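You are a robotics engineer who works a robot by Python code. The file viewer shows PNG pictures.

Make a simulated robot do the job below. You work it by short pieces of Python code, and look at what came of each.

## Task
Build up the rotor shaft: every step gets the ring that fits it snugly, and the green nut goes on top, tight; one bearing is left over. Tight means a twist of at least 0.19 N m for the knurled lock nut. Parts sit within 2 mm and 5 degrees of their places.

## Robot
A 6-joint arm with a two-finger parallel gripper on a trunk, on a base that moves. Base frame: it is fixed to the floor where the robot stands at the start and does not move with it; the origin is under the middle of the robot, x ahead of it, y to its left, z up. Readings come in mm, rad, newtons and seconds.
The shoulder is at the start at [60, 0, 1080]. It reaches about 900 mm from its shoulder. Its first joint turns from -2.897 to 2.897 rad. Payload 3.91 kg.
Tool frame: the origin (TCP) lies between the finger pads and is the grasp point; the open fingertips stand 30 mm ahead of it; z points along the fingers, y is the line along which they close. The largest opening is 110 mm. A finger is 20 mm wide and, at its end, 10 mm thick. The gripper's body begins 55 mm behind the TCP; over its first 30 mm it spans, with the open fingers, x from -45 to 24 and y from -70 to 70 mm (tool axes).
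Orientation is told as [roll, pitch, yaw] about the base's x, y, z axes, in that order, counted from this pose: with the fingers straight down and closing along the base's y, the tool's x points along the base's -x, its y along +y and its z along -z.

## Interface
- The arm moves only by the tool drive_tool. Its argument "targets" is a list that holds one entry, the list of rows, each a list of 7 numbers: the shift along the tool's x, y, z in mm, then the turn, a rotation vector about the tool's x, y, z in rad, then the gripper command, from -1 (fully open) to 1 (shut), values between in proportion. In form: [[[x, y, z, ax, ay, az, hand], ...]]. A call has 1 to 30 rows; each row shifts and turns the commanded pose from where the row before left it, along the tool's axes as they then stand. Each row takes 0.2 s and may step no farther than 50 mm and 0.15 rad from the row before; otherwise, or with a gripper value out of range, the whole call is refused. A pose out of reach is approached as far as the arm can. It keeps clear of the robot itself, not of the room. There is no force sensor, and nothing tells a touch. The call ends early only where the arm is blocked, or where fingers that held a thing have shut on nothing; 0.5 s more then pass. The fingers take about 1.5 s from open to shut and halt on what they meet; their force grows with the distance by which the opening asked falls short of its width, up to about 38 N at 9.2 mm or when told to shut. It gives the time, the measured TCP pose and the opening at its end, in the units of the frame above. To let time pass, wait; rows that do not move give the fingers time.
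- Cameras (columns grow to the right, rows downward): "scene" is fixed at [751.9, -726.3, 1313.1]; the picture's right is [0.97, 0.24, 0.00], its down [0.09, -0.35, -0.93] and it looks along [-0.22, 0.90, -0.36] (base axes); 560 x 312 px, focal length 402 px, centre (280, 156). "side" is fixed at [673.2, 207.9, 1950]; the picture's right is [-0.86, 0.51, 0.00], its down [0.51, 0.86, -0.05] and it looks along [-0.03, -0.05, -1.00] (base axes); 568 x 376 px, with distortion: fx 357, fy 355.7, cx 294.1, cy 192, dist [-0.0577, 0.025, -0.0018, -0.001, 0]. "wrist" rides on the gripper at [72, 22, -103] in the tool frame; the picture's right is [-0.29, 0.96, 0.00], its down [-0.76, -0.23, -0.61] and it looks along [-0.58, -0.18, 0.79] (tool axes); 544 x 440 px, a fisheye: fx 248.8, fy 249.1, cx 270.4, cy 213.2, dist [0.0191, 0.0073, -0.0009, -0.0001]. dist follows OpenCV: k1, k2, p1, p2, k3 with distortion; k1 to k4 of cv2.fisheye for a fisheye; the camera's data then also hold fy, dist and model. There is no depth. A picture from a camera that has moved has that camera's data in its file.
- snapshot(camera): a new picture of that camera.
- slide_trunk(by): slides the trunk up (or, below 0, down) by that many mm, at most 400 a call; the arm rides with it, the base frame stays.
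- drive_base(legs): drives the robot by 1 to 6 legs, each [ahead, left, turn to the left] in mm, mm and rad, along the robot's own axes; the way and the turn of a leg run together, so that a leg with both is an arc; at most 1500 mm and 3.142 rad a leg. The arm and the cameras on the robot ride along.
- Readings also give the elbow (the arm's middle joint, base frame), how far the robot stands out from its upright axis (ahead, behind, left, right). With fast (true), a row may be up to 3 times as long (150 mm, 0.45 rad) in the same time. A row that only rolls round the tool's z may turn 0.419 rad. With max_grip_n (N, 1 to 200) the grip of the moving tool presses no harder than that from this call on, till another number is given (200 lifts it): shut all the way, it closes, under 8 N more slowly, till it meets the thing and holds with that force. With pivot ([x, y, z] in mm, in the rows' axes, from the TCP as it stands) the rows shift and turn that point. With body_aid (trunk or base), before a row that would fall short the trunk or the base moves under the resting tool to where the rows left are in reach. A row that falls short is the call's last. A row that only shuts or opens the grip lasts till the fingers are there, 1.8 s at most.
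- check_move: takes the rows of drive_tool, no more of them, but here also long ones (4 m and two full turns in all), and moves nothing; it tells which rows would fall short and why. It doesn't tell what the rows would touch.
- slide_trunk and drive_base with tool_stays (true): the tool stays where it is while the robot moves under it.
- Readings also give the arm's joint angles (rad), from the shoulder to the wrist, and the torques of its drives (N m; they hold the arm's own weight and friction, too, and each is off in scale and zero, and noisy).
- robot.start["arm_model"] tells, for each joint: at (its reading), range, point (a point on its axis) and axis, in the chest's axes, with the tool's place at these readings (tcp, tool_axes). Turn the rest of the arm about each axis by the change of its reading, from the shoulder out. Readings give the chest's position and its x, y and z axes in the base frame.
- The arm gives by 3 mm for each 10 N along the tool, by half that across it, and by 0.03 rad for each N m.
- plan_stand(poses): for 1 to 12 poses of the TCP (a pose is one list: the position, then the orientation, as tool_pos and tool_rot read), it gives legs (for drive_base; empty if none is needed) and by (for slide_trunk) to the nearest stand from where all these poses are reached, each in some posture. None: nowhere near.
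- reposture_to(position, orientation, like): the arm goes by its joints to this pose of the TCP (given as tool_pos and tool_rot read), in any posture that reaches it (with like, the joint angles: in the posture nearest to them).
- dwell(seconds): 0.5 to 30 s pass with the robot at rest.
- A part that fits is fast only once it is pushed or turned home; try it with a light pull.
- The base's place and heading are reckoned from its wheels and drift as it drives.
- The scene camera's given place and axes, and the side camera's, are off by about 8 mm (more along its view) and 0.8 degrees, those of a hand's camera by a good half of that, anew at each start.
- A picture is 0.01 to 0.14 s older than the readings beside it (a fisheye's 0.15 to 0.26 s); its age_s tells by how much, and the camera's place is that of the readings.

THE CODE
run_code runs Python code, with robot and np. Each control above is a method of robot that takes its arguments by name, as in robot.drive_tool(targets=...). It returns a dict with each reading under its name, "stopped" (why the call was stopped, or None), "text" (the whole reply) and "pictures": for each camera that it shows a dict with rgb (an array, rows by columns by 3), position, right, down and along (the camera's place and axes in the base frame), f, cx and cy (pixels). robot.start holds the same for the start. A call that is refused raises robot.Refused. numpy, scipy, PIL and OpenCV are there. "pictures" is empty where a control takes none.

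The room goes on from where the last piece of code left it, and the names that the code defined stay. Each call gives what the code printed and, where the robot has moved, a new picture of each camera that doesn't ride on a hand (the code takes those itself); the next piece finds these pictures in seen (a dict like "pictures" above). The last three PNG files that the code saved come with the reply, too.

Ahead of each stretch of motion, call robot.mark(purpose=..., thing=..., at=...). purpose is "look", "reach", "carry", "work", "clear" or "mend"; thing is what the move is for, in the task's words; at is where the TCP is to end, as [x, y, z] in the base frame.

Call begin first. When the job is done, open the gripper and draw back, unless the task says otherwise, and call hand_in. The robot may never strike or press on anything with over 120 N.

Request:
begin()

```text
The code runs in /workdir/runs/start0.
t: 0.0
tool_pos: [387.5, -214.0, 1214.1]
tool_rot: [-0.002, 0.0, 0.0]
finger_gap: 109.9
joint angles: [0.576, 0.23, 0.0, 1.316, 0.0, 1.595, -0.578]
joint torques: [-1.41, -8.86, -0.07, -7.33, 0.07, -0.08, -0.12]
elbow: [106.6, -29.5, 1440.0]
trunk travel left (down, up): [-520.0, 70.0]
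robot x, y, heading: [-0.7, -2.5, -0.002]
stands out: [441.0, 296.0, 296.0, 296.0]
chest position: [0.6, -0.3, 1079.2]
chest axes: [[1.0, 0.0, -0.0003], [0.0, 1.0, -0.0001], [0.0003, 0.0001, 1.0]]
at 0 s; pictures: scene, side
```

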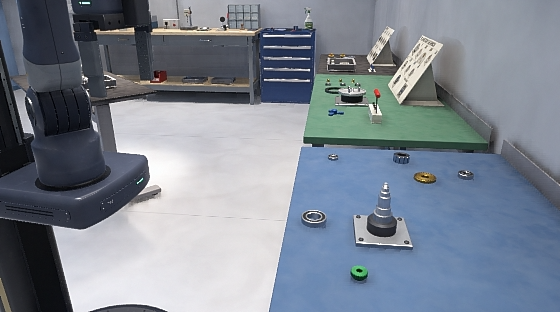

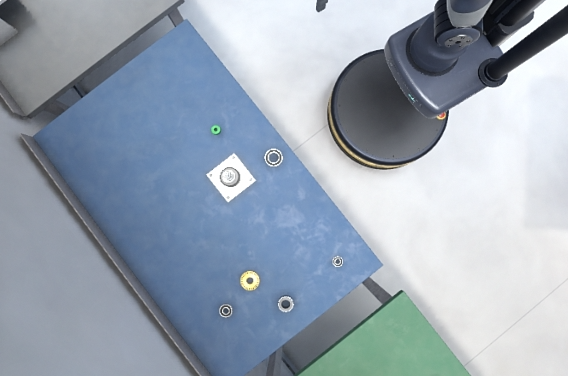

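```python
import cv2, json
from PIL import Image
print({k:v for k,v in robot.start.items() if k not in('pictures','text')})
for k,p in robot.start['pictures'].items():
    print(k,{a:b for a,b in p.items() if a!='rgb'})
def crop(im,box,s,name):
    x0,y0,x1,y1=box
    c=cv2.resize(im[y0:y1,x0:x1],None,fx=s,fy=s,interpolation=cv2.INTER_CUBIC)
    Image.fromarray(c).save(name)
P0=robot.start['pictures']
crop(P0['scene']['rgb'],(290,135,490,295),6,'a.png')
crop(P0['side']['rgb'],(190,110,360,330),5,'b.png')
w=robot.snapshot(camera='wrist')
print(w['text'],{a:b for a,b in w['pictures']['wrist'].items() if a!='rgb'})
crop(w['pictures']['wrist']['rgb'],(0,0,544,440),2,'c.png')
```

```text
{'stopped': None, 't': 0.0, 'tool_pos': [387.5, -214.0, 1214.1], 'tool_rot': [-0.002, 0.0, 0.0], 'finger_gap': 109.9, 'joint angles': [0.576, 0.23, 0.0, 1.316, 0.0, 1.595, -0.578], 'joint torques': [-1.41, -8.86, -0.07, -7.33, 0.07, -0.08, -0.12], 'elbow': [106.6, -29.5, 1440.0], 'trunk travel left (down, up)': [-520.0, 70.0], 'robot x, y, heading': [-0.7, -2.5, -0.002], 'stands out': [441.0, 296.0, 296.0, 296.0], 'chest position': [0.6, -0.3, 1079.2], 'chest axes': [[1.0, 0.0, -0.0003], [0.0, 1.0, -0.0001], [0.0003, 0.0001, 1.0]], 'arm_model': {'at': [0.57683, 0.23003, 0.0, 1.3165, -0.00017, 1.59488, -0.57683], 'range': [[-2.86234, 2.86234], [-1.46608, 2.05949], [0.0, 0.0], [0.03491, 2.6529], [-2.86234, 2.86234], [-2.00713, 2.00713], [-3.00197, 3.00197]], 'point': [[59.7, -0.1, -165.4], [59.7, -0.1, 0.2], [80.5, -13.7, 106.5], [104.6, -29.4, 361.4], [195.4, -88.4, 334.1], [386.8, -213.0, 339.7], [386.8, -213.0, 269.7]], 'axis': [[0.0003, 0.0001, -1.0], [0.5453, 0.8382, 0.0002], [0.0, 0.0, 0.0], [0.5453, 0.8382, 0.0002], [0.838, -0.5452, 0.0244], [0.5454, 0.8382, 0.0001], [0.0003, -0.0001, -1.0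]], 'slides': [False, False, False, False, False, False, False], 'tcp': [386.9, -213.0, 134.7], 'tool_axes': [[-1.0, -0.0001, -0.0003], [-0.0001, 1.0, -0.0001], [0.0003, -0.0001, -1.0]]}}
scene {'position': array([ 751.9, -726.3, 1313.1]), 'right': array([0.971 , 0.2392, 0.    ]), 'down': array([ 0.0868, -0.3526, -0.9317]), 'along': array([-0.2228,  0.9047, -0.3631]), 'f': 401.7, 'cx': 280.0, 'cy': 156.0, 'age_s': 0.034}
wrist {'position': array([ 314.7, -190.4, 1316.1]), 'right': array([ 0.2893,  0.9572, -0.0011]), 'down': array([ 0.7603, -0.2292,  0.6079]), 'along': array([ 0.5817, -0.1767, -0.794 ]), 'f': 248.8, 'cx': 270.4, 'cy': 213.2, 'fy': 249.1, 'dist': array([ 0.0191,  0.0073, -0.0009, -0.0001]), 'model': 'fisheye', 'age_s': 0.191}
side {'position': array([ 673.2,  207.9, 1950. ]), 'right': array([-0.8622,  0.5065,  0.    ]), 'down': array([ 0.5058,  0.861 , -0.0528]), 'along': array([-0.0268, -0.0456, -0.9986]), 'f': 357.0, 'cx': 294.1, 'cy': 192.0, 'fy': 355.7, 'dist': array([-0.0577,  0.025 , -0.0018, -0.001 ,  0.    ]), 'model': 'radial', 'age_s': 0.029}
taken {'position': array([ 314.7, -190.4, 1316.1]), 'right': array([ 0.2893,  0.9572, -0.0011]), 'down': array([ 0.7603, -0.2292,  0.6079]), 'along': array([ 0.5817, -0.1767, -0.794 ]), 'f': 248.8, 'cx': 270.4, 'cy': 213.2, 'fy': 249.1, 'dist': array([ 0.0191,  0.0073, -0.0009, -0.0001]), 'model': 'fisheye', 'age_s': 0.191}
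at 0 s; pictures: a.png, b.png, c.png
```

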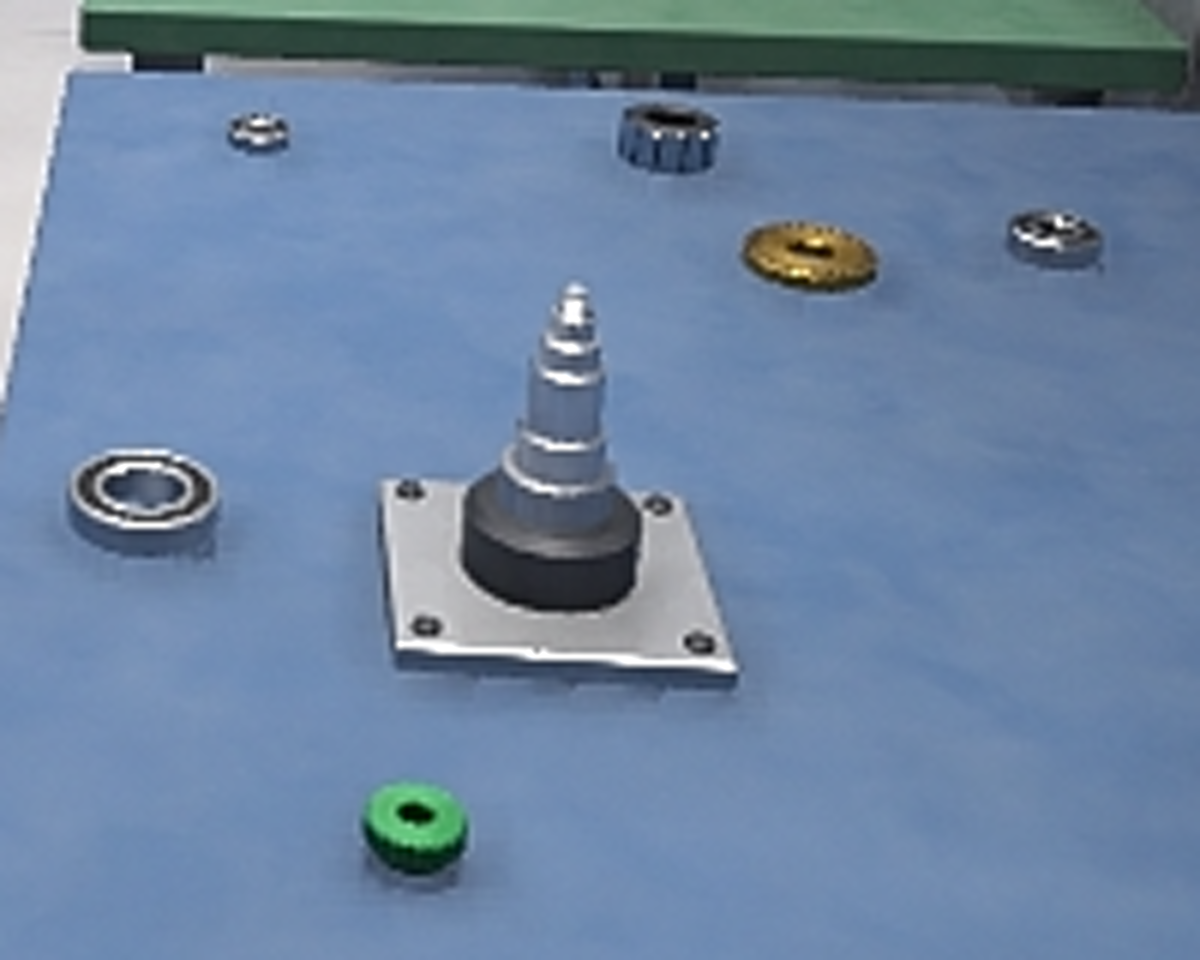

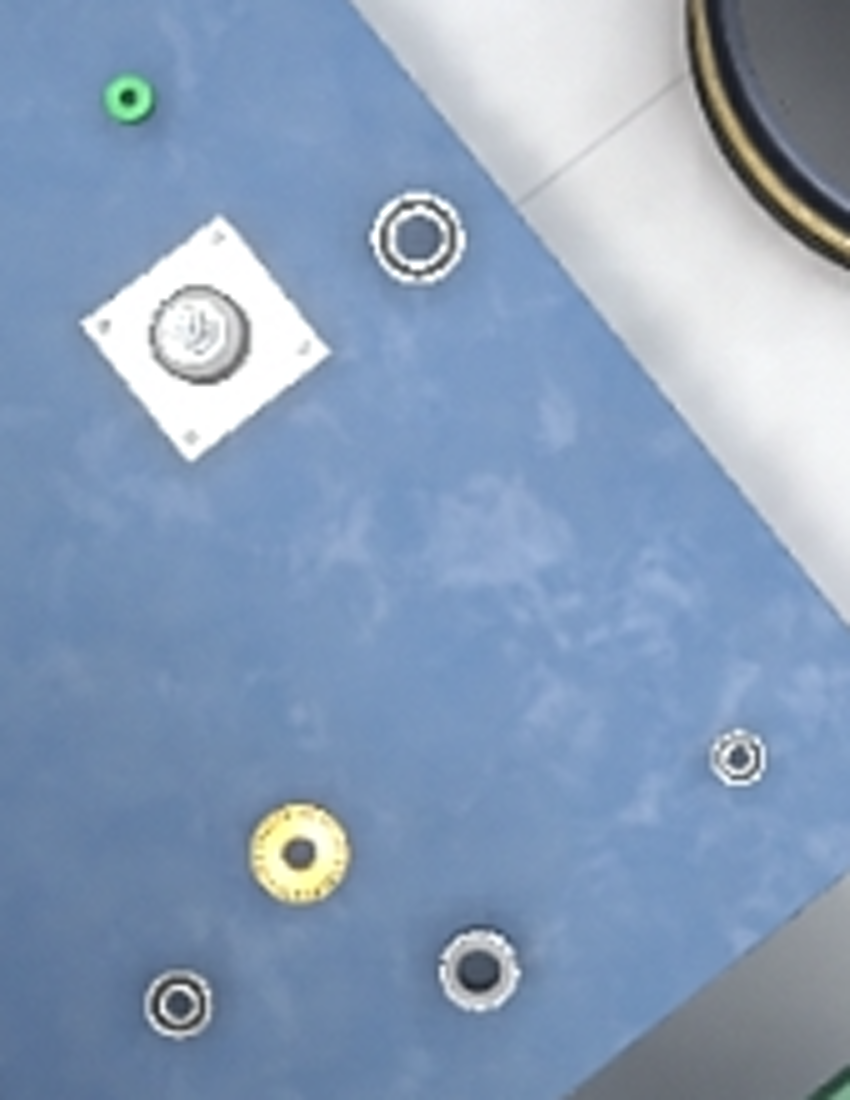

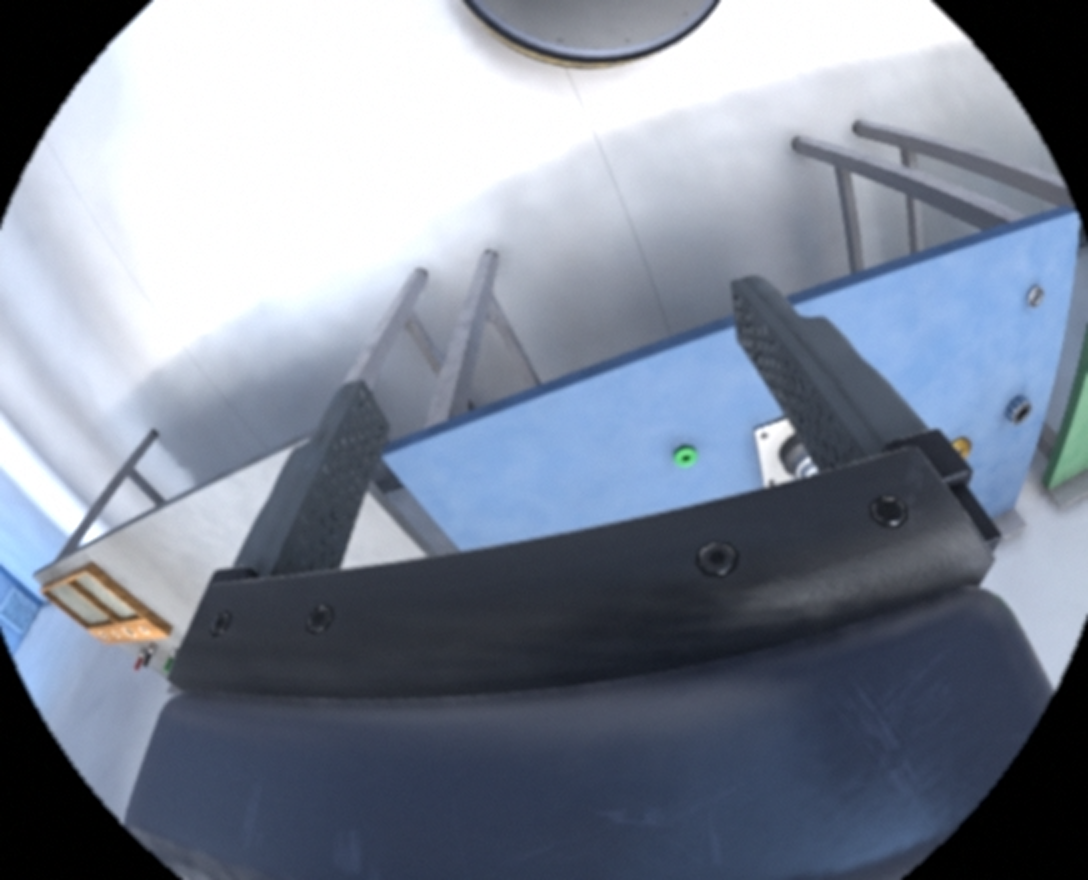

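```python
from scipy.spatial.transform import Rotation as Rot
from scipy.optimize import least_squares
np.set_printoptions(precision=3,suppress=True,linewidth=150)
def camR(c):
    R=np.array([c['right'],c['down'],c['along']],float)
    u,s,vt=np.linalg.svd(R); return u@vt
def proj(c,P):
    P=np.atleast_2d(np.array(P,float)); q=(P-c['position'])@camR(c).T
    m=c.get('model'); fx=c['f']; fy=c.get('fy',fx)
    if m=='fisheye':
        r=np.hypot(q[:,0],q[:,1]); th=np.arctan2(r,q[:,2]); k=c['dist']
        td=th*(1+k[0]*th**2+k[1]*th**4+k[2]*th**6+k[3]*th**8)
        x=q[:,0]/np.maximum(r,1e-9)*td; y=q[:,1]/np.maximum(r,1e-9)*td
    else:
        x=q[:,0]/q[:,2]; y=q[:,1]/q[:,2]
        if m=='radial':
            k1,k2,p1,p2,k3=c['dist']; r2=x*x+y*y; d=1+k1*r2+k2*r2**2+k3*r2**3
            x,y=x*d+2*p1*x*y+p2*(r2+2*x*x), y*d+p1*(r2+2*y*y)+2*p2*x*y
    return np.stack([fx*x+c['cx'],fy*y+c['cy']],1)
def ray(c,uv):
    uv=np.atleast_2d(np.array(uv,float)); m=c.get('model'); fx=c['f']; fy=c.get('fy',fx)
    x=(uv[:,0]-c['cx'])/fx; y=(uv[:,1]-c['cy'])/fy
    if m=='fisheye':
        td=np.hypot(x,y); th=td.copy(); k=c['dist']
        for i in range(20): th=td/(1+k[0]*th**2+k[1]*th**4+k[2]*th**6+k[3]*th**8)
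        s=np.sin(th)/np.maximum(td,1e-9); q=np.stack([x*s,y*s,np.cos(th)],1)
    else:
        if m=='radial':
            u=cv2.undistortPoints(np.stack([x,y],1)[:,None,:],np.eye(3),np.array(c['dist']))[:,0]; x,y=u[:,0],u[:,1]
        q=np.stack([x,y,np.ones_like(x)],1)
    q/=np.linalg.norm(q,axis=1,keepdims=True)
    return q@camR(c)
def onz(c,uv,z):
    d=ray(c,uv); t=(z-c['position'][2])/d[:,2]; return c['position']+d*t[:,None]
def tri(obs):
    A=np.zeros((3,3)); b=np.zeros(3)
    for c,uv in obs:
        d=ray(c,uv)[0]; M=np.eye(3)-np.outer(d,d); A+=M; b+=M@c['position']
    p=np.linalg.solve(A,b)
    return p,[ (proj(c,p)[0]-uv).round(1) for c,uv in obs]
def snap(cam,n=1):
    ims=[]
    for i in range(n):
        c=robot.snapshot(camera=cam)['pictures'][cam]; ims.append(c['rgb'].astype(np.float32))
    c=dict(c); c['avg']=np.mean(ims,0); c['sd']=np.std(ims,0).mean(); c['rgb']=np.clip(c['avg']+.5,0,255).astype(np.uint8); return c
S0=snap('scene',12); D0=snap('side',12); W0=snap('wrist',12)
print(S0['sd'],D0['sd'],W0['sd'])
def sc(x,y): return np.array([290+(x+.5)/6-.5,135+(y+.5)/6-.5])
def sd(x,y): return np.array([190+(x+.5)/5-.5,110+(y+.5)/5-.5])
pts={'nut':(sc(416,813),sd(129,97)),'bigB':(sc(143,486),sd(418,237)),'smallB':(sc(259,126),sd(738,758)),'spacer':(sc(668,120),sd(479,970)),'brass':(sc(810,249),sd(299,853)),'midB':(sc(1054,229),sd(178,1004)),
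'c1':(sc(381,480),sd(331,351)),'c2':(sc(396,645),sd(220,213)),'c3':(sc(738,665),sd(80,322)),'c4':(sc(680,495),sd(192,463)),'tip':(sc(575,287),sd(194,328))}
for k,(a,b) in pts.items(): print(k,*tri([(S0,a),(D0,b)]))
crop(S0['rgb'],(345,175,425,255),12,'a.png')
crop(D0['rgb'],(200,140,290,210),12,'b.png')
crop(D0['rgb'],(210,245,350,325),8,'c.png')
```

```text
0.71532524 0.7252794 5.216337
nut [ 750.232 -129.965  873.837] [array([2.1, 0.1]), array([ 1. , -0.6])]
bigB [642.142  34.587 875.872] [array([1.3, 0.1]), array([ 0.8, -0.6])]
smallB [637.694 403.778 876.09 ] [array([0.3, 0. ]), array([ 0.3, -0.2])]
spacer [834.195 432.144 886.894] [array([ 0.1, -0. ]), array([ 0.1, -0.1])]
brass [893.591 320.186 872.66 ] [array([ 0.3, -0. ]), array([ 0.3, -0.1])]
midB [1001.126  361.472  876.121] [array([ 0.3, -0. ]), array([ 0.2, -0.1])]
c1 [723.905  67.74  871.389] [array([0.8, 0. ]), array([ 0.5, -0.3])]
c2 [738.263 -39.912 871.469] [array([1.7, 0.1]), array([ 0.9, -0.6])]
c3 [845.525 -24.838 871.412] [array([1.6, 0. ]), array([ 0.9, -0.5])]
c4 [830.57   84.176 870.716] [array([ 0.9, -0. ]), array([ 0.6, -0.3])]
tip [780.794  31.628 972.302] [array([-0.7, -0. ]), array([-0.4,  0.2])]
at 0 s; pictures: a.png, b.png, c.png
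```

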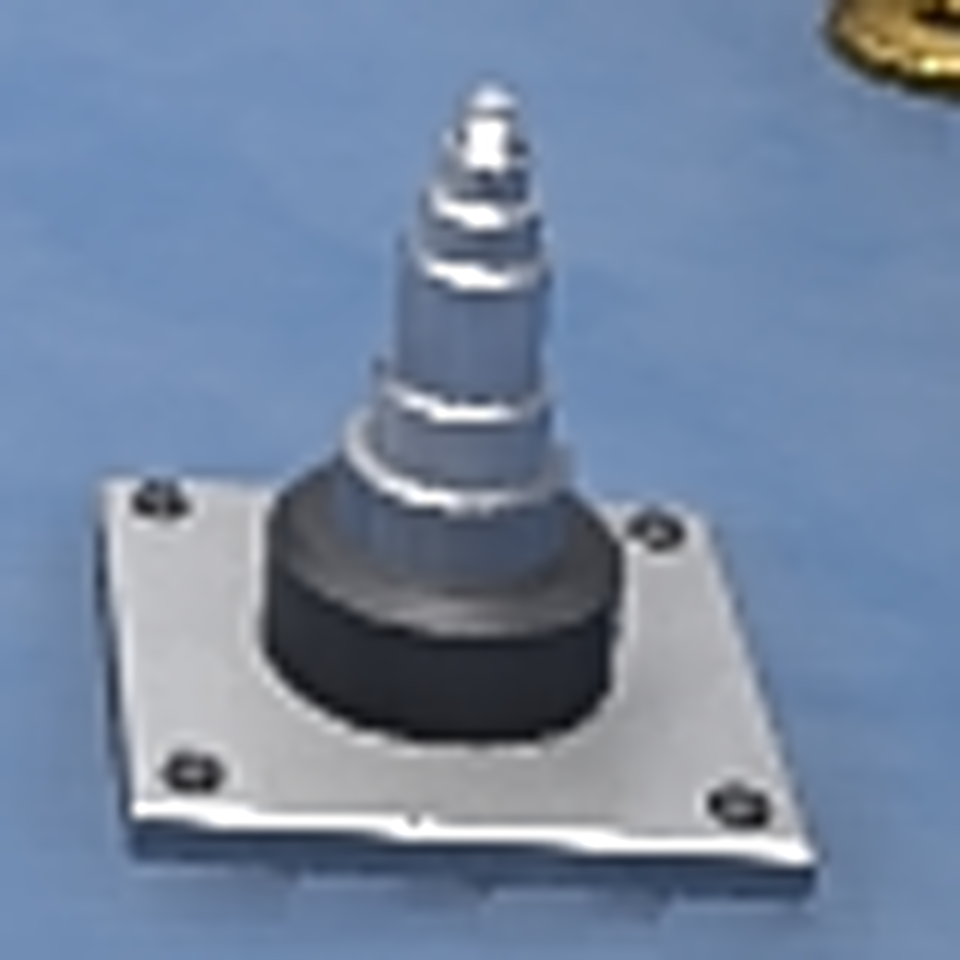

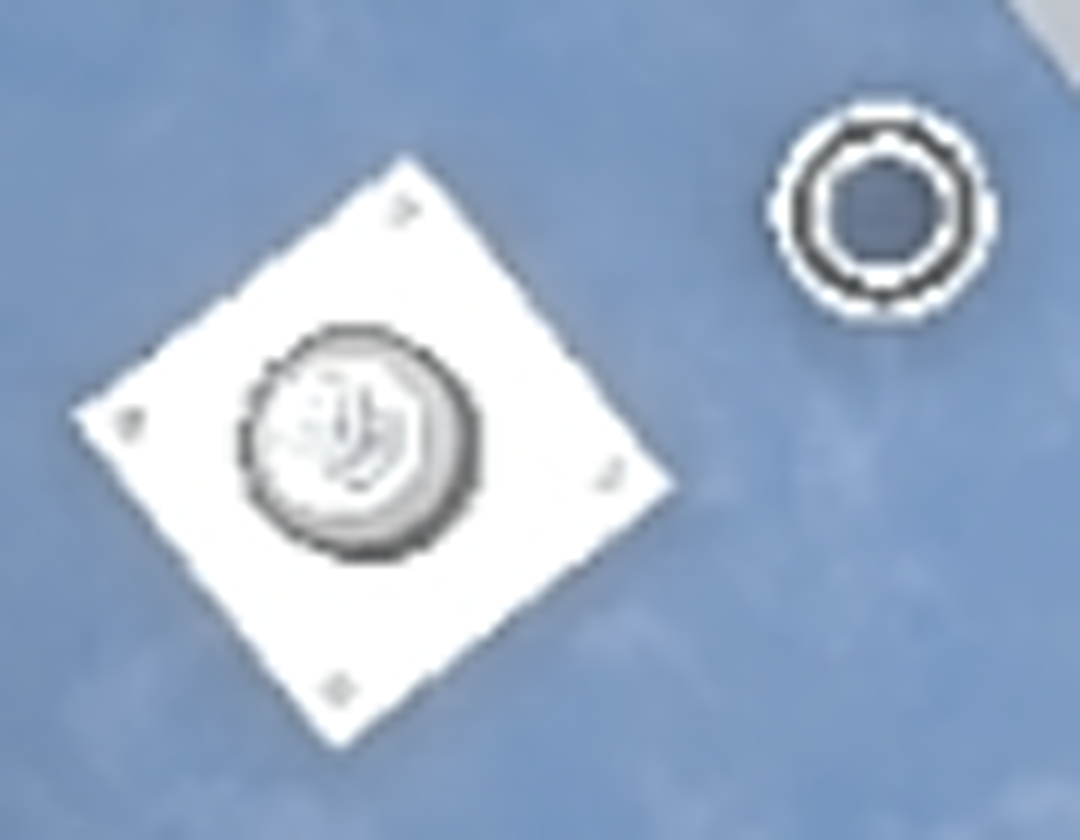

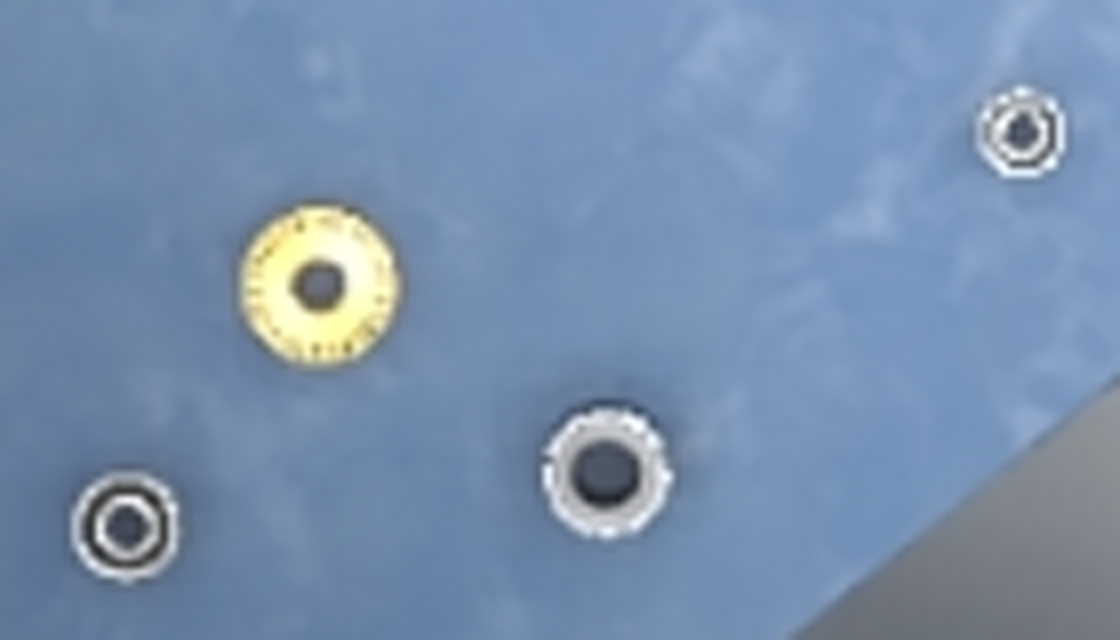

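```python
print(onz(D0,[(186,20),(383,264),(33,138)],863))
print(onz(S0,[(301,147),(269,311),(500,153)],863))
# radial profiles of rings in the side camera
from scipy.ndimage import map_coordinates
def samp(c,uv,ch=None,order=1):
    im=c['avg']
    if ch is None: return np.stack([map_coordinates(im[...,k],[uv[:,1],uv[:,0]],order=order,mode='nearest') for k in range(3)],1)
    return map_coordinates(im[...,ch],[uv[:,1],uv[:,0]],order=order,mode='nearest')
def circ(p,r,n=72,a0=0,a1=2*np.pi):
    a=np.linspace(a0,a1,n,endpoint=False); return np.array(p,float)+np.stack([r*np.cos(a),r*np.sin(a),0*a],1)
for k,z in [('bigB',876),('smallB',873),('midB',875),('spacer',887),('brass',870),('nut',875)]:
    p=onz(D0,pts[k][1],z)[0]
    print(k,p,[int(samp(D0,proj(D0,circ(p,r)),0).mean()) for r in np.arange(0,34,1)])
def over(c,box,s,name,curves=[],col=(255,0,0),gain=None,interp=cv2.INTER_CUBIC):
    x0,y0,x1,y1=[int(v) for v in box]; H,W=c['avg'].shape[:2]
    x0=max(x0,0);y0=max(y0,0);x1=min(x1,W);y1=min(y1,H)
    a=c['avg'][y0:y1,x0:x1]
    if gain: a=255*(np.clip(a,0,255)/255)**gain
    im=np.clip(cv2.resize(a.astype(np.float32),None,fx=s,fy=s,interpolation=interp),0,255).astype(np.uint8).copy()
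    for P in curves:
        P=np.atleast_2d(P)
        uv=proj(c,P) if P.shape[1]==3 else P
        for u,v in uv:
            cv2.circle(im,(int(round(((u-x0+.5)*s-.5)*16)),int(round(((v-y0+.5)*s-.5)*16))),16,col,-1,cv2.LINE_AA,4)
    if name: Image.fromarray(im).save(name)
    return im
c0=onz(S0,[sc(381,480),sc(396,645),sc(738,665),sc(680,495)],871.3); print(c0,c0.mean(0))
x,y=c0.mean(0)[:2]
prof=[(31,871.3),(31,893),(19.5,893),(19.5,907),(15,907),(15,921),(12.5,921),(12.5,946),(10,946),(10,954),(7.5,954),(7.5,964),(4,964),(4,976)]
over(S0,(360,175,410,245),16,'a.png',[circ((x,y,z),r,40) for r,z in prof])
over(S0,(370,178,400,213),30,'b.png',[],interp=cv2.INTER_NEAREST)
print(S0['avg'][180:200,378:394].mean(2).round().astype(int))
```

```text
[[ 661.999 -488.012  863.   ]
 [ 522.558  484.866  863.   ]
 [1266.031 -403.788  863.   ]]
[[ 523.043  490.328  863.   ]
 [ 617.414 -251.623  863.   ]
 [1141.498  585.827  863.   ]]
bigB [645.021  34.979 876.   ] [103, 103, 103, 103, 103, 104, 105, 105, 104, 103, 102, 104, 110, 129, 159, 192, 215, 213, 193, 160, 130, 115, 122, 153, 189, 215, 215, 198, 171, 145, 127, 118, 116, 117]
smallB [638.524 404.429 873.   ] [85, 85, 83, 84, 92, 112, 140, 171, 192, 195, 176, 152, 144, 158, 180, 189, 177, 155, 135, 126, 123, 123, 124, 124, 125, 125, 125, 125, 125, 126, 126, 126, 127, 127]
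midB [1002.178  361.586  875.   ] [66, 66, 66, 65, 65, 69, 82, 102, 133, 162, 178, 166, 132, 97, 80, 91, 119, 150, 167, 164, 144, 121, 104, 95, 92, 92, 93, 94, 94, 95, 95, 96, 96, 97]
spacer [834.583 432.127 887.   ] [74, 74, 74, 74, 75, 74, 73, 70, 67, 65, 66, 76, 99, 126, 153, 170, 181, 184, 187, 193, 201, 200, 188, 163, 135, 111, 100, 98, 100, 102, 103, 104, 105, 105]
brass [894.994 320.439 870.   ] [106, 106, 106, 106, 105, 103, 103, 107, 120, 146, 178, 210, 234, 247, 253, 254, 254, 254, 254, 254, 253, 248, 241, 234, 231, 230, 227, 219, 202, 177, 149, 128, 116, 112]
nut [ 753.686 -129.482  875.   ] [27, 28, 29, 36, 52, 76, 100, 120, 132, 137, 137, 133, 125, 114, 102, 93, 90, 93, 99, 104, 108, 110, 112, 113, 113, 114, 115, 115, 116, 117, 117, 118, 119, 119]
[[722.227  67.677 871.3  ]
 [735.    -40.091 871.3  ]
 [842.479 -25.38  871.3  ]
 [828.461  82.598 871.3  ]] [782.042  21.201 871.3  ]
[[148 148 148 148 147 147 147 147 147 148 148 148 147 146 146 145]
 [148 149 149 148 148 147 143 142 141 144 146 147 146 145 145 144]
 [149 149 148 148 148 143 147 191 178 138 142 145 145 145 144 144]
 [149 148 148 147 146 136 180 238 230 187 144 147 146 147 146 145]
 [150 149 149 149 146 133 152 157 129 110 143 146 145 146 146 146]
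 [149 149 149 148 145 139 234 255 255 153 141 148 147 146 147 147]
 [151 150 148 144 180 109 244 255 243 128 128 151 149 148 148 147]
 [149 149 150 144 156 174 243 255 229 105  79 147 150 149 148 147]
 [149 150 150 138 128 161 248 255 254 154 146 138 151 149 149 148]
 [151 151 150 139 126 130 115  82 138  88  86 145 150 149 149 148]
 [150 150 150 168 144 130 123  89  92 100  89 153 150 149 148 148]
 [148 147 125 201 167 117 108  91  84  92  89 164 150 149 149 148]
 [147 145 121 190 255 255 255 255 185 147 166 156 150 148 148 148]
 [149 150 123 112 111 177 255 255 233 152 129  80 142 150 150 150]
 [135 146 132 122 117 106 103  89  88  90  97  87 163 151 149 149]
 [118 150 133 120 114 111 108  96  97  99 100  88 141 153 150 150]
 [129 138 173 141 102  97  97  90  92  98  95 104 140 149 148 149]
 [124 119 172 255 255 255 248 176 127 150 145 140 116 148 143 142]
 [118 112 110 104 167 255 255 255 255 198 152 128  92 148 141 139]
 [115 116 123 112 100 100  92  93  97  98 101  97 110 147 141 140]]
at 0 s; pictures: a.png, b.png
```

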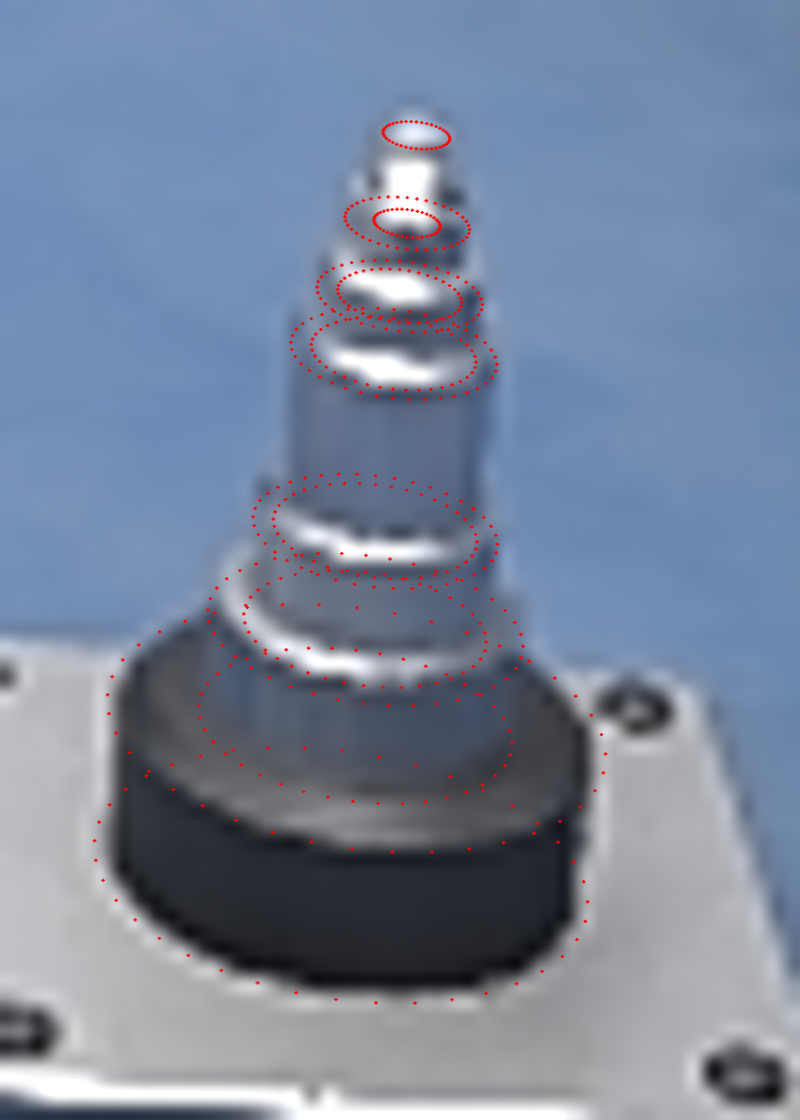

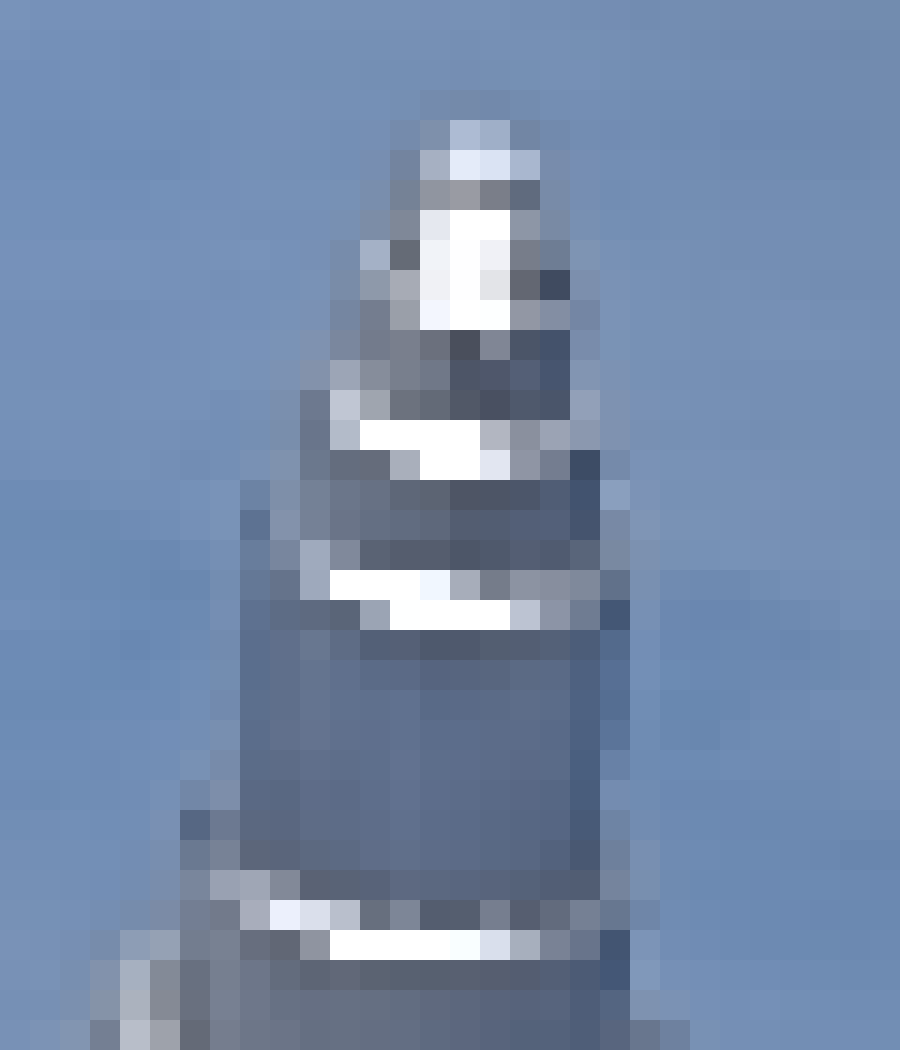

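```python
import time
t=time.time(); W0=snap('wrist',40); print(time.time()-t, W0['position'],W0['right'],W0['down'],W0['along'])
Rt0=np.diag([-1.,1,-1])
Rc_tool=camR(W0)@Rt0
print(Rc_tool)
CT=dict(W0); CT['position']=np.array([72.,22,-103]); CT['right'],CT['down'],CT['along']=Rc_tool
def seg(a,b,n=20): return np.linspace(np.array(a,float),np.array(b,float),n)
def fingers(g):
    out=[]
    for s in(-1,1):
        y=s*g/2
        out+=[seg((-10,y,30),(10,y,30),10),seg((-10,y,30),(-10,y,-30),13),seg((10,y,30),(10,y,-30),13),seg((10,y,30),(10,y+10*s,30),5)]
    return out
over(CT,(100,175,220,305),8,'a.png',fingers(110),gain=0.6)
over(CT,(350,125,490,255),8,'b.png',fingers(110),gain=0.6)
over(CT,(0,0,544,440),2,'c.png',[],gain=0.8)
print(robot.plan_stand(poses=[[750,-130,893,0,0,0],[642,35,893,0,0,0],[638,404,893,0,0,0],[834,432,893,0,0,0],[894,320,893,0,0,0],[783,22,1030,0,0,0]])['text'])
```

```text
23.757532358169556 [ 314.7 -190.4 1316.1] [ 0.289  0.957 -0.001] [ 0.76  -0.229  0.608] [ 0.582 -0.177 -0.794]
[[-0.289  0.957  0.001]
 [-0.76  -0.229 -0.608]
 [-0.582 -0.177  0.794]]
legs: [[300.0, 150.0, 0.0]]
by: 0.0
at 0 s; pictures: scene, side, a.png, b.png, c.png
```

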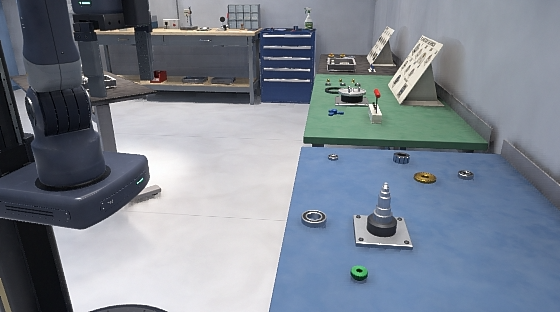

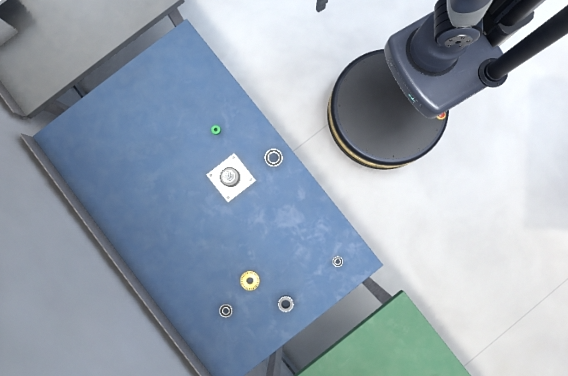

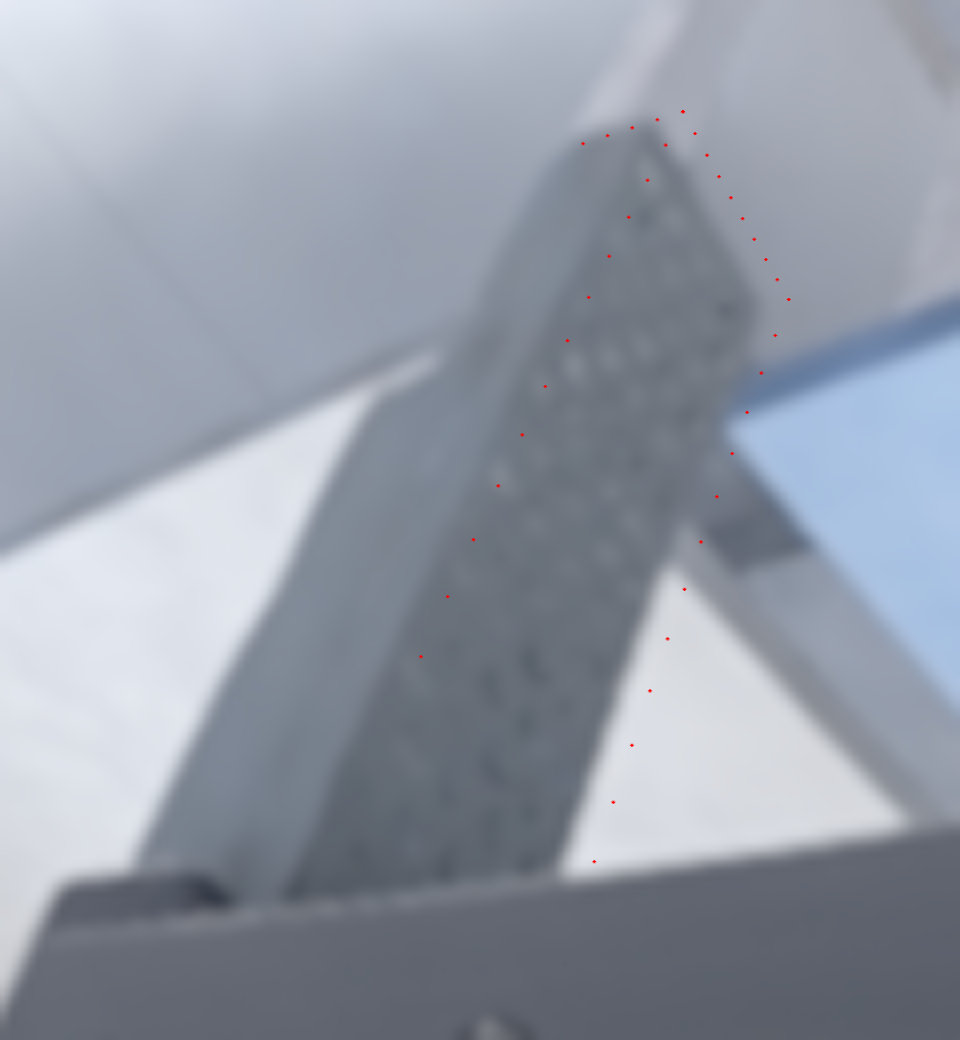

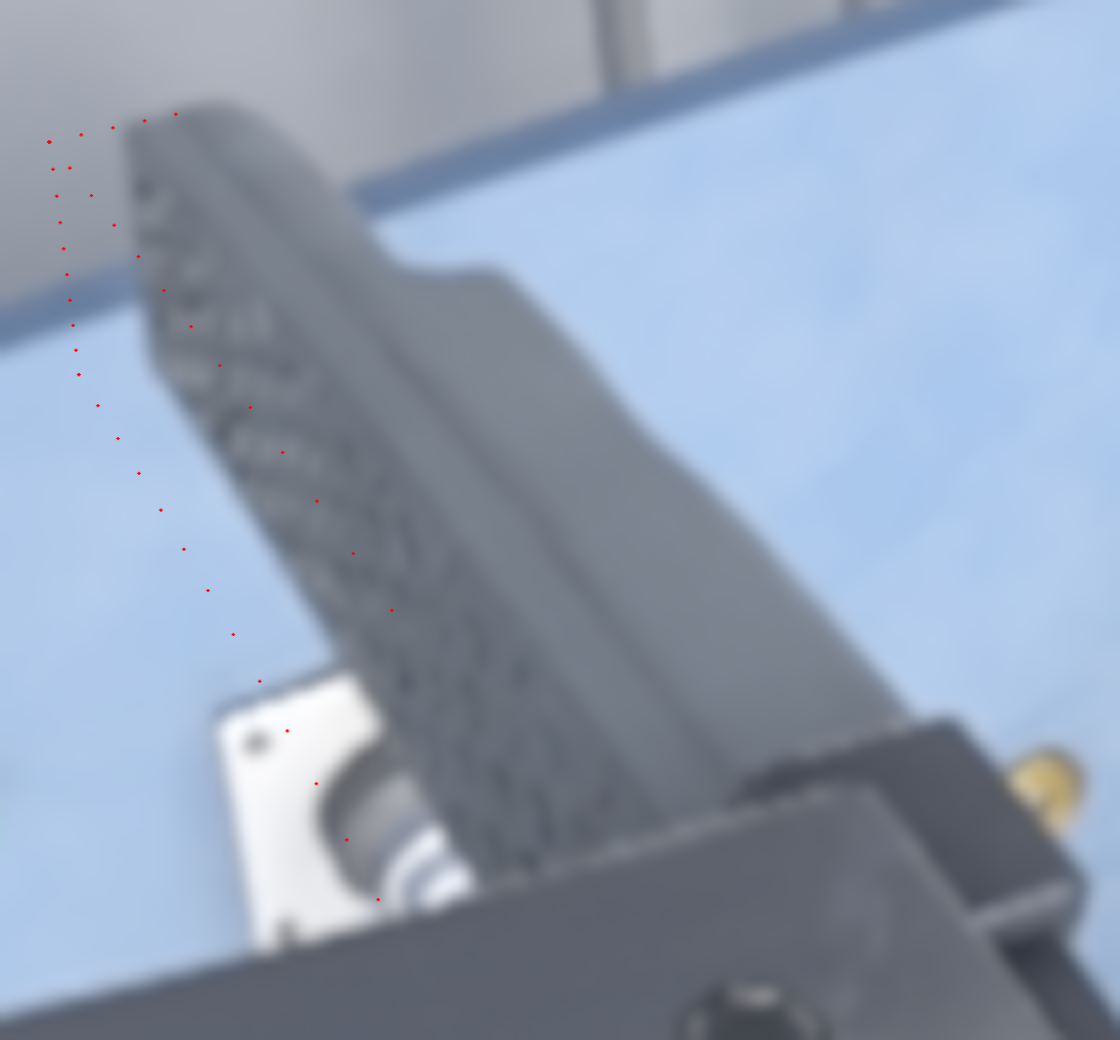

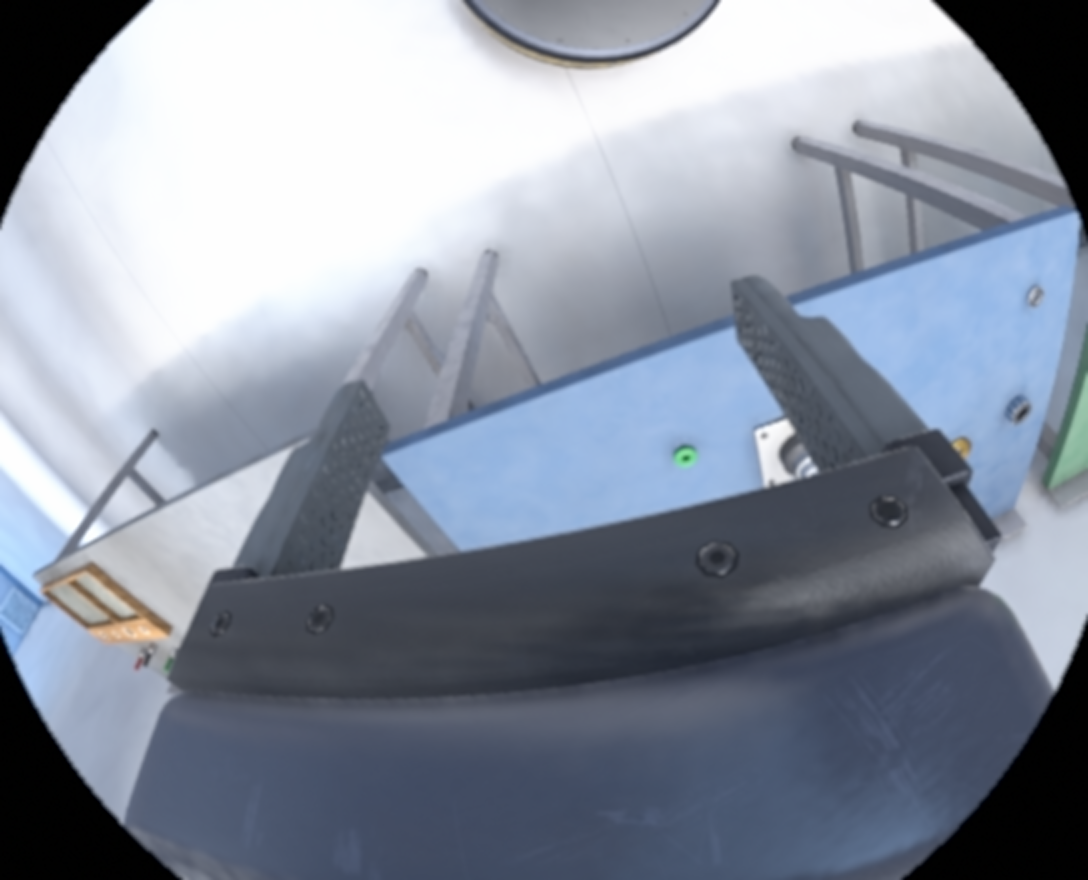

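```python
def Rtool(rpy): return Rot.from_euler('xyz',rpy).as_matrix()@Rt0
cur=np.array([387.,-213,1214]); rows=[]
for p in [[642,35,1000],[642,35,885],[783,22,1040],[783,22,930],[834,432,1000],[834,432,885],[900,325,1000],[900,325,885],[638,404,885],[750,-130,885],[783,22,1040]]:
    q=np.array(p)-[250,170,0]; rows.append(list(Rt0.T@(q-cur))+[0,0,0,-1]); cur=q
r=robot.check_move(targets=[rows]); print(r['text'])
```

```text
every row is in reach
at 0 s; pictures: scene, side
```

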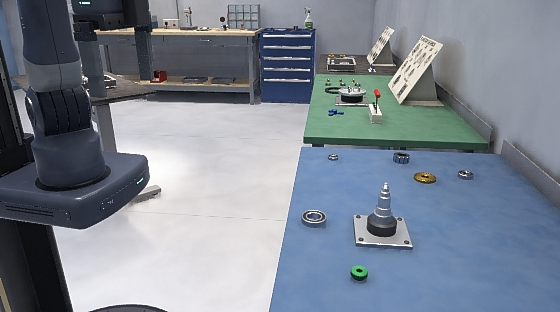

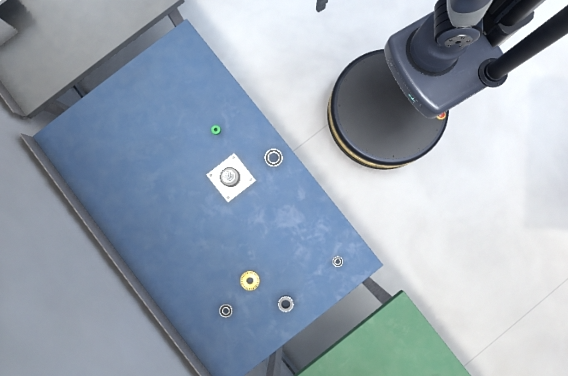

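```python
print(tri([(S0,np.array([139.,182])),(D0,np.array([412.,99]))]))
for z in (800,860,930): print(z,onz(D0,[(385,48),(392,68),(418,112),(428,117)],z))
over(S0,(0,100,200,312),5,'a.png',gain=0.7); over(D0,(320,0,568,180),4,'b.png',gain=0.7)
```

```text
(array([182.042,  93.708, 877.214]), [array([1.3, 0.4]), array([ 0.7, -0.9])])
800 [[ 136.609 -106.569  800.   ]
 [ 152.599  -36.189  800.   ]
 [ 156.149  134.203  800.   ]
 [ 136.085  165.208  800.   ]]
860 [[164.605 -90.162 860.   ]
 [179.761 -23.454 860.   ]
 [183.125 138.048 860.   ]
 [164.109 167.436 860.   ]]
930 [[197.267 -71.02  930.   ]
 [211.45   -8.596 930.   ]
 [214.598 142.534 930.   ]
 [196.802 170.034 930.   ]]
at 0 s; pictures: a.png, b.png
```

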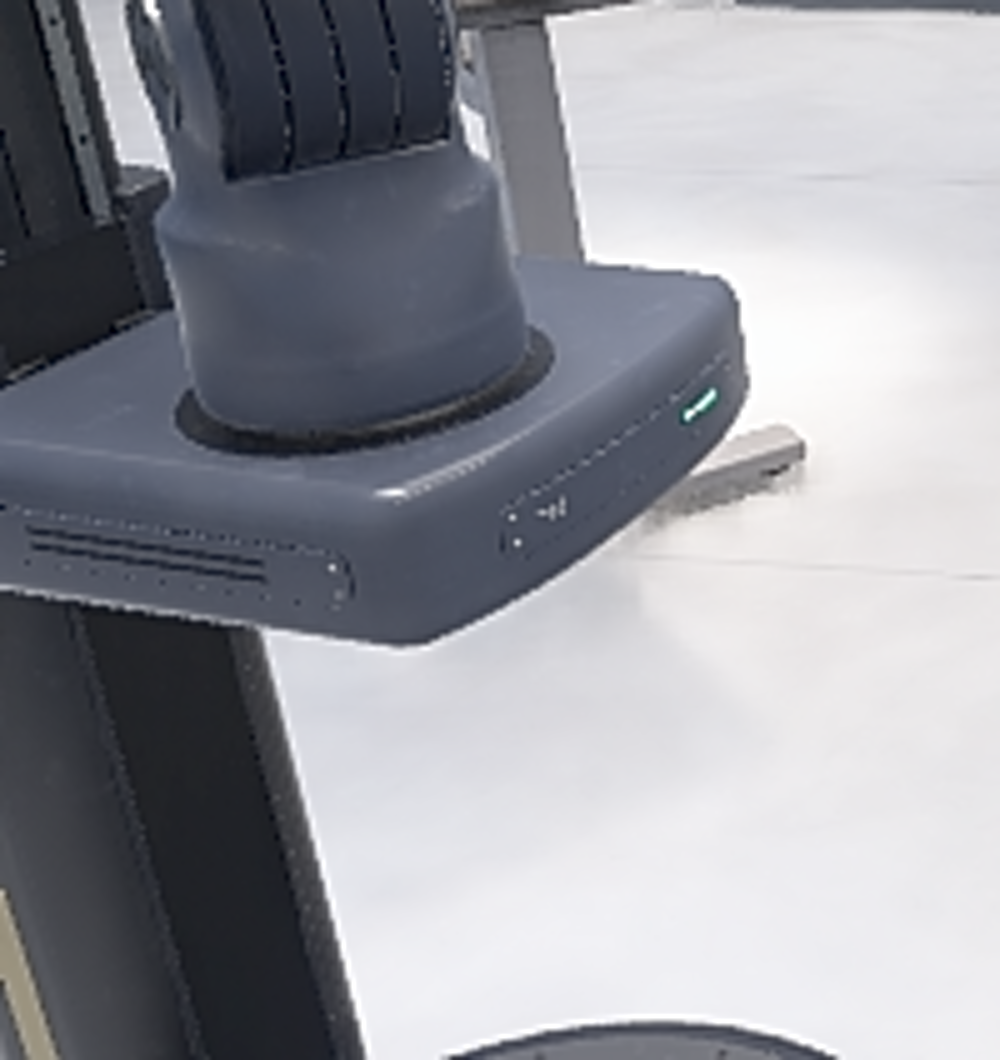

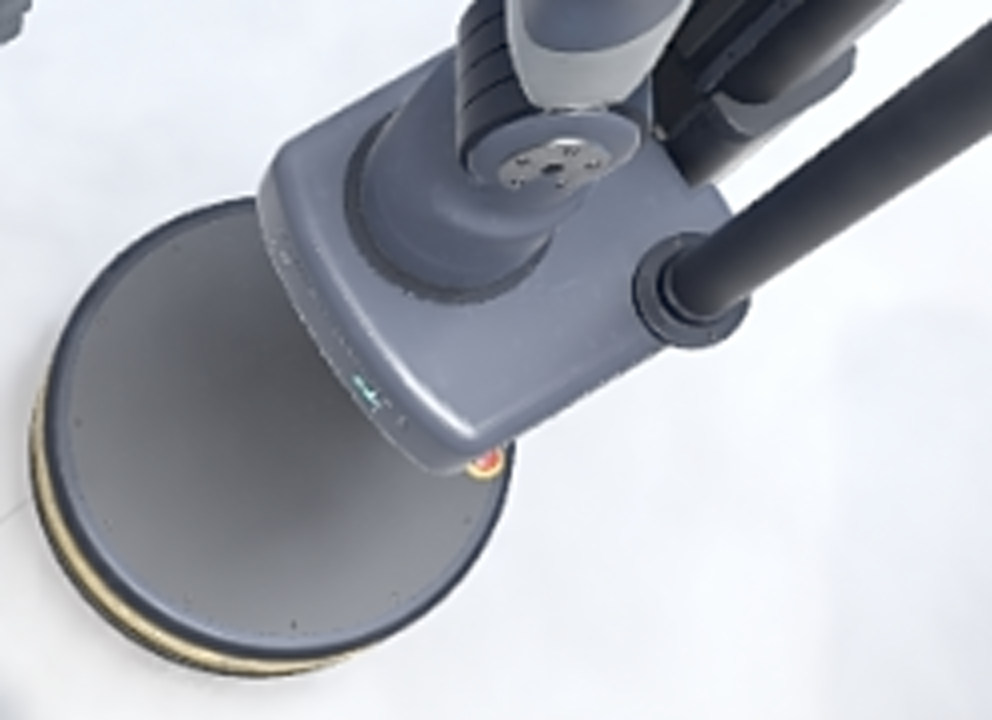

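```python
robot.mark(purpose='reach',thing='large bearing (ring for the lowest step)',at=[637,-43,1214])
r=robot.drive_base(legs=[[250,170,0]]); print(r['text']); last=r
LOG=[]
def look(tag,n=16,fixed=4):
    d={'tag':tag,'w':snap('wrist',n),'r':{k:v for k,v in last.items() if k not in('pictures','text')}}
    if fixed: d['s']=snap('scene',fixed); d['d']=snap('side',fixed)
    if 'CMD' in globals(): d['cmd']=(CMD['p'].copy(),CMD['R'].copy(),CMD['g'])
    LOG.append(d); return d
L=look('afterdrive',24)
print(L['w']['position'],camR(L['w']))
over(L['w'],(0,0,544,440),2,'c.png')
```

```text
t: 1.9
tool_pos: [632.5, -42.0, 1214.0]
tool_rot: [-0.002, 0.002, 0.003]
finger_gap: 109.9
joint angles: [0.578, 0.229, 0.0, 1.316, -0.002, 1.595, -0.578]
joint torques: [-0.71, -9.73, -0.42, -7.14, 0.02, -0.08, -0.13]
elbow: [346.8, 142.1, 1441.2]
trunk travel left (down, up): [-520.0, 70.0]
robot x, y, heading: [240.6, 165.2, 0.002]
stands out: [443.0, 296.0, 296.0, 296.0]
chest position: [243.7, 169.3, 1079.5]
chest axes: [[1.0, 0.0035, -0.0019], [-0.0035, 1.0, -0.001], [0.0019, 0.001, 1.0]]
[ 559.4  -18.7 1317.8] [[ 0.285  0.958 -0.003]
 [ 0.762 -0.225  0.607]
 [ 0.581 -0.175 -0.795]]
at 2 s; pictures: scene, side, c.png
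```

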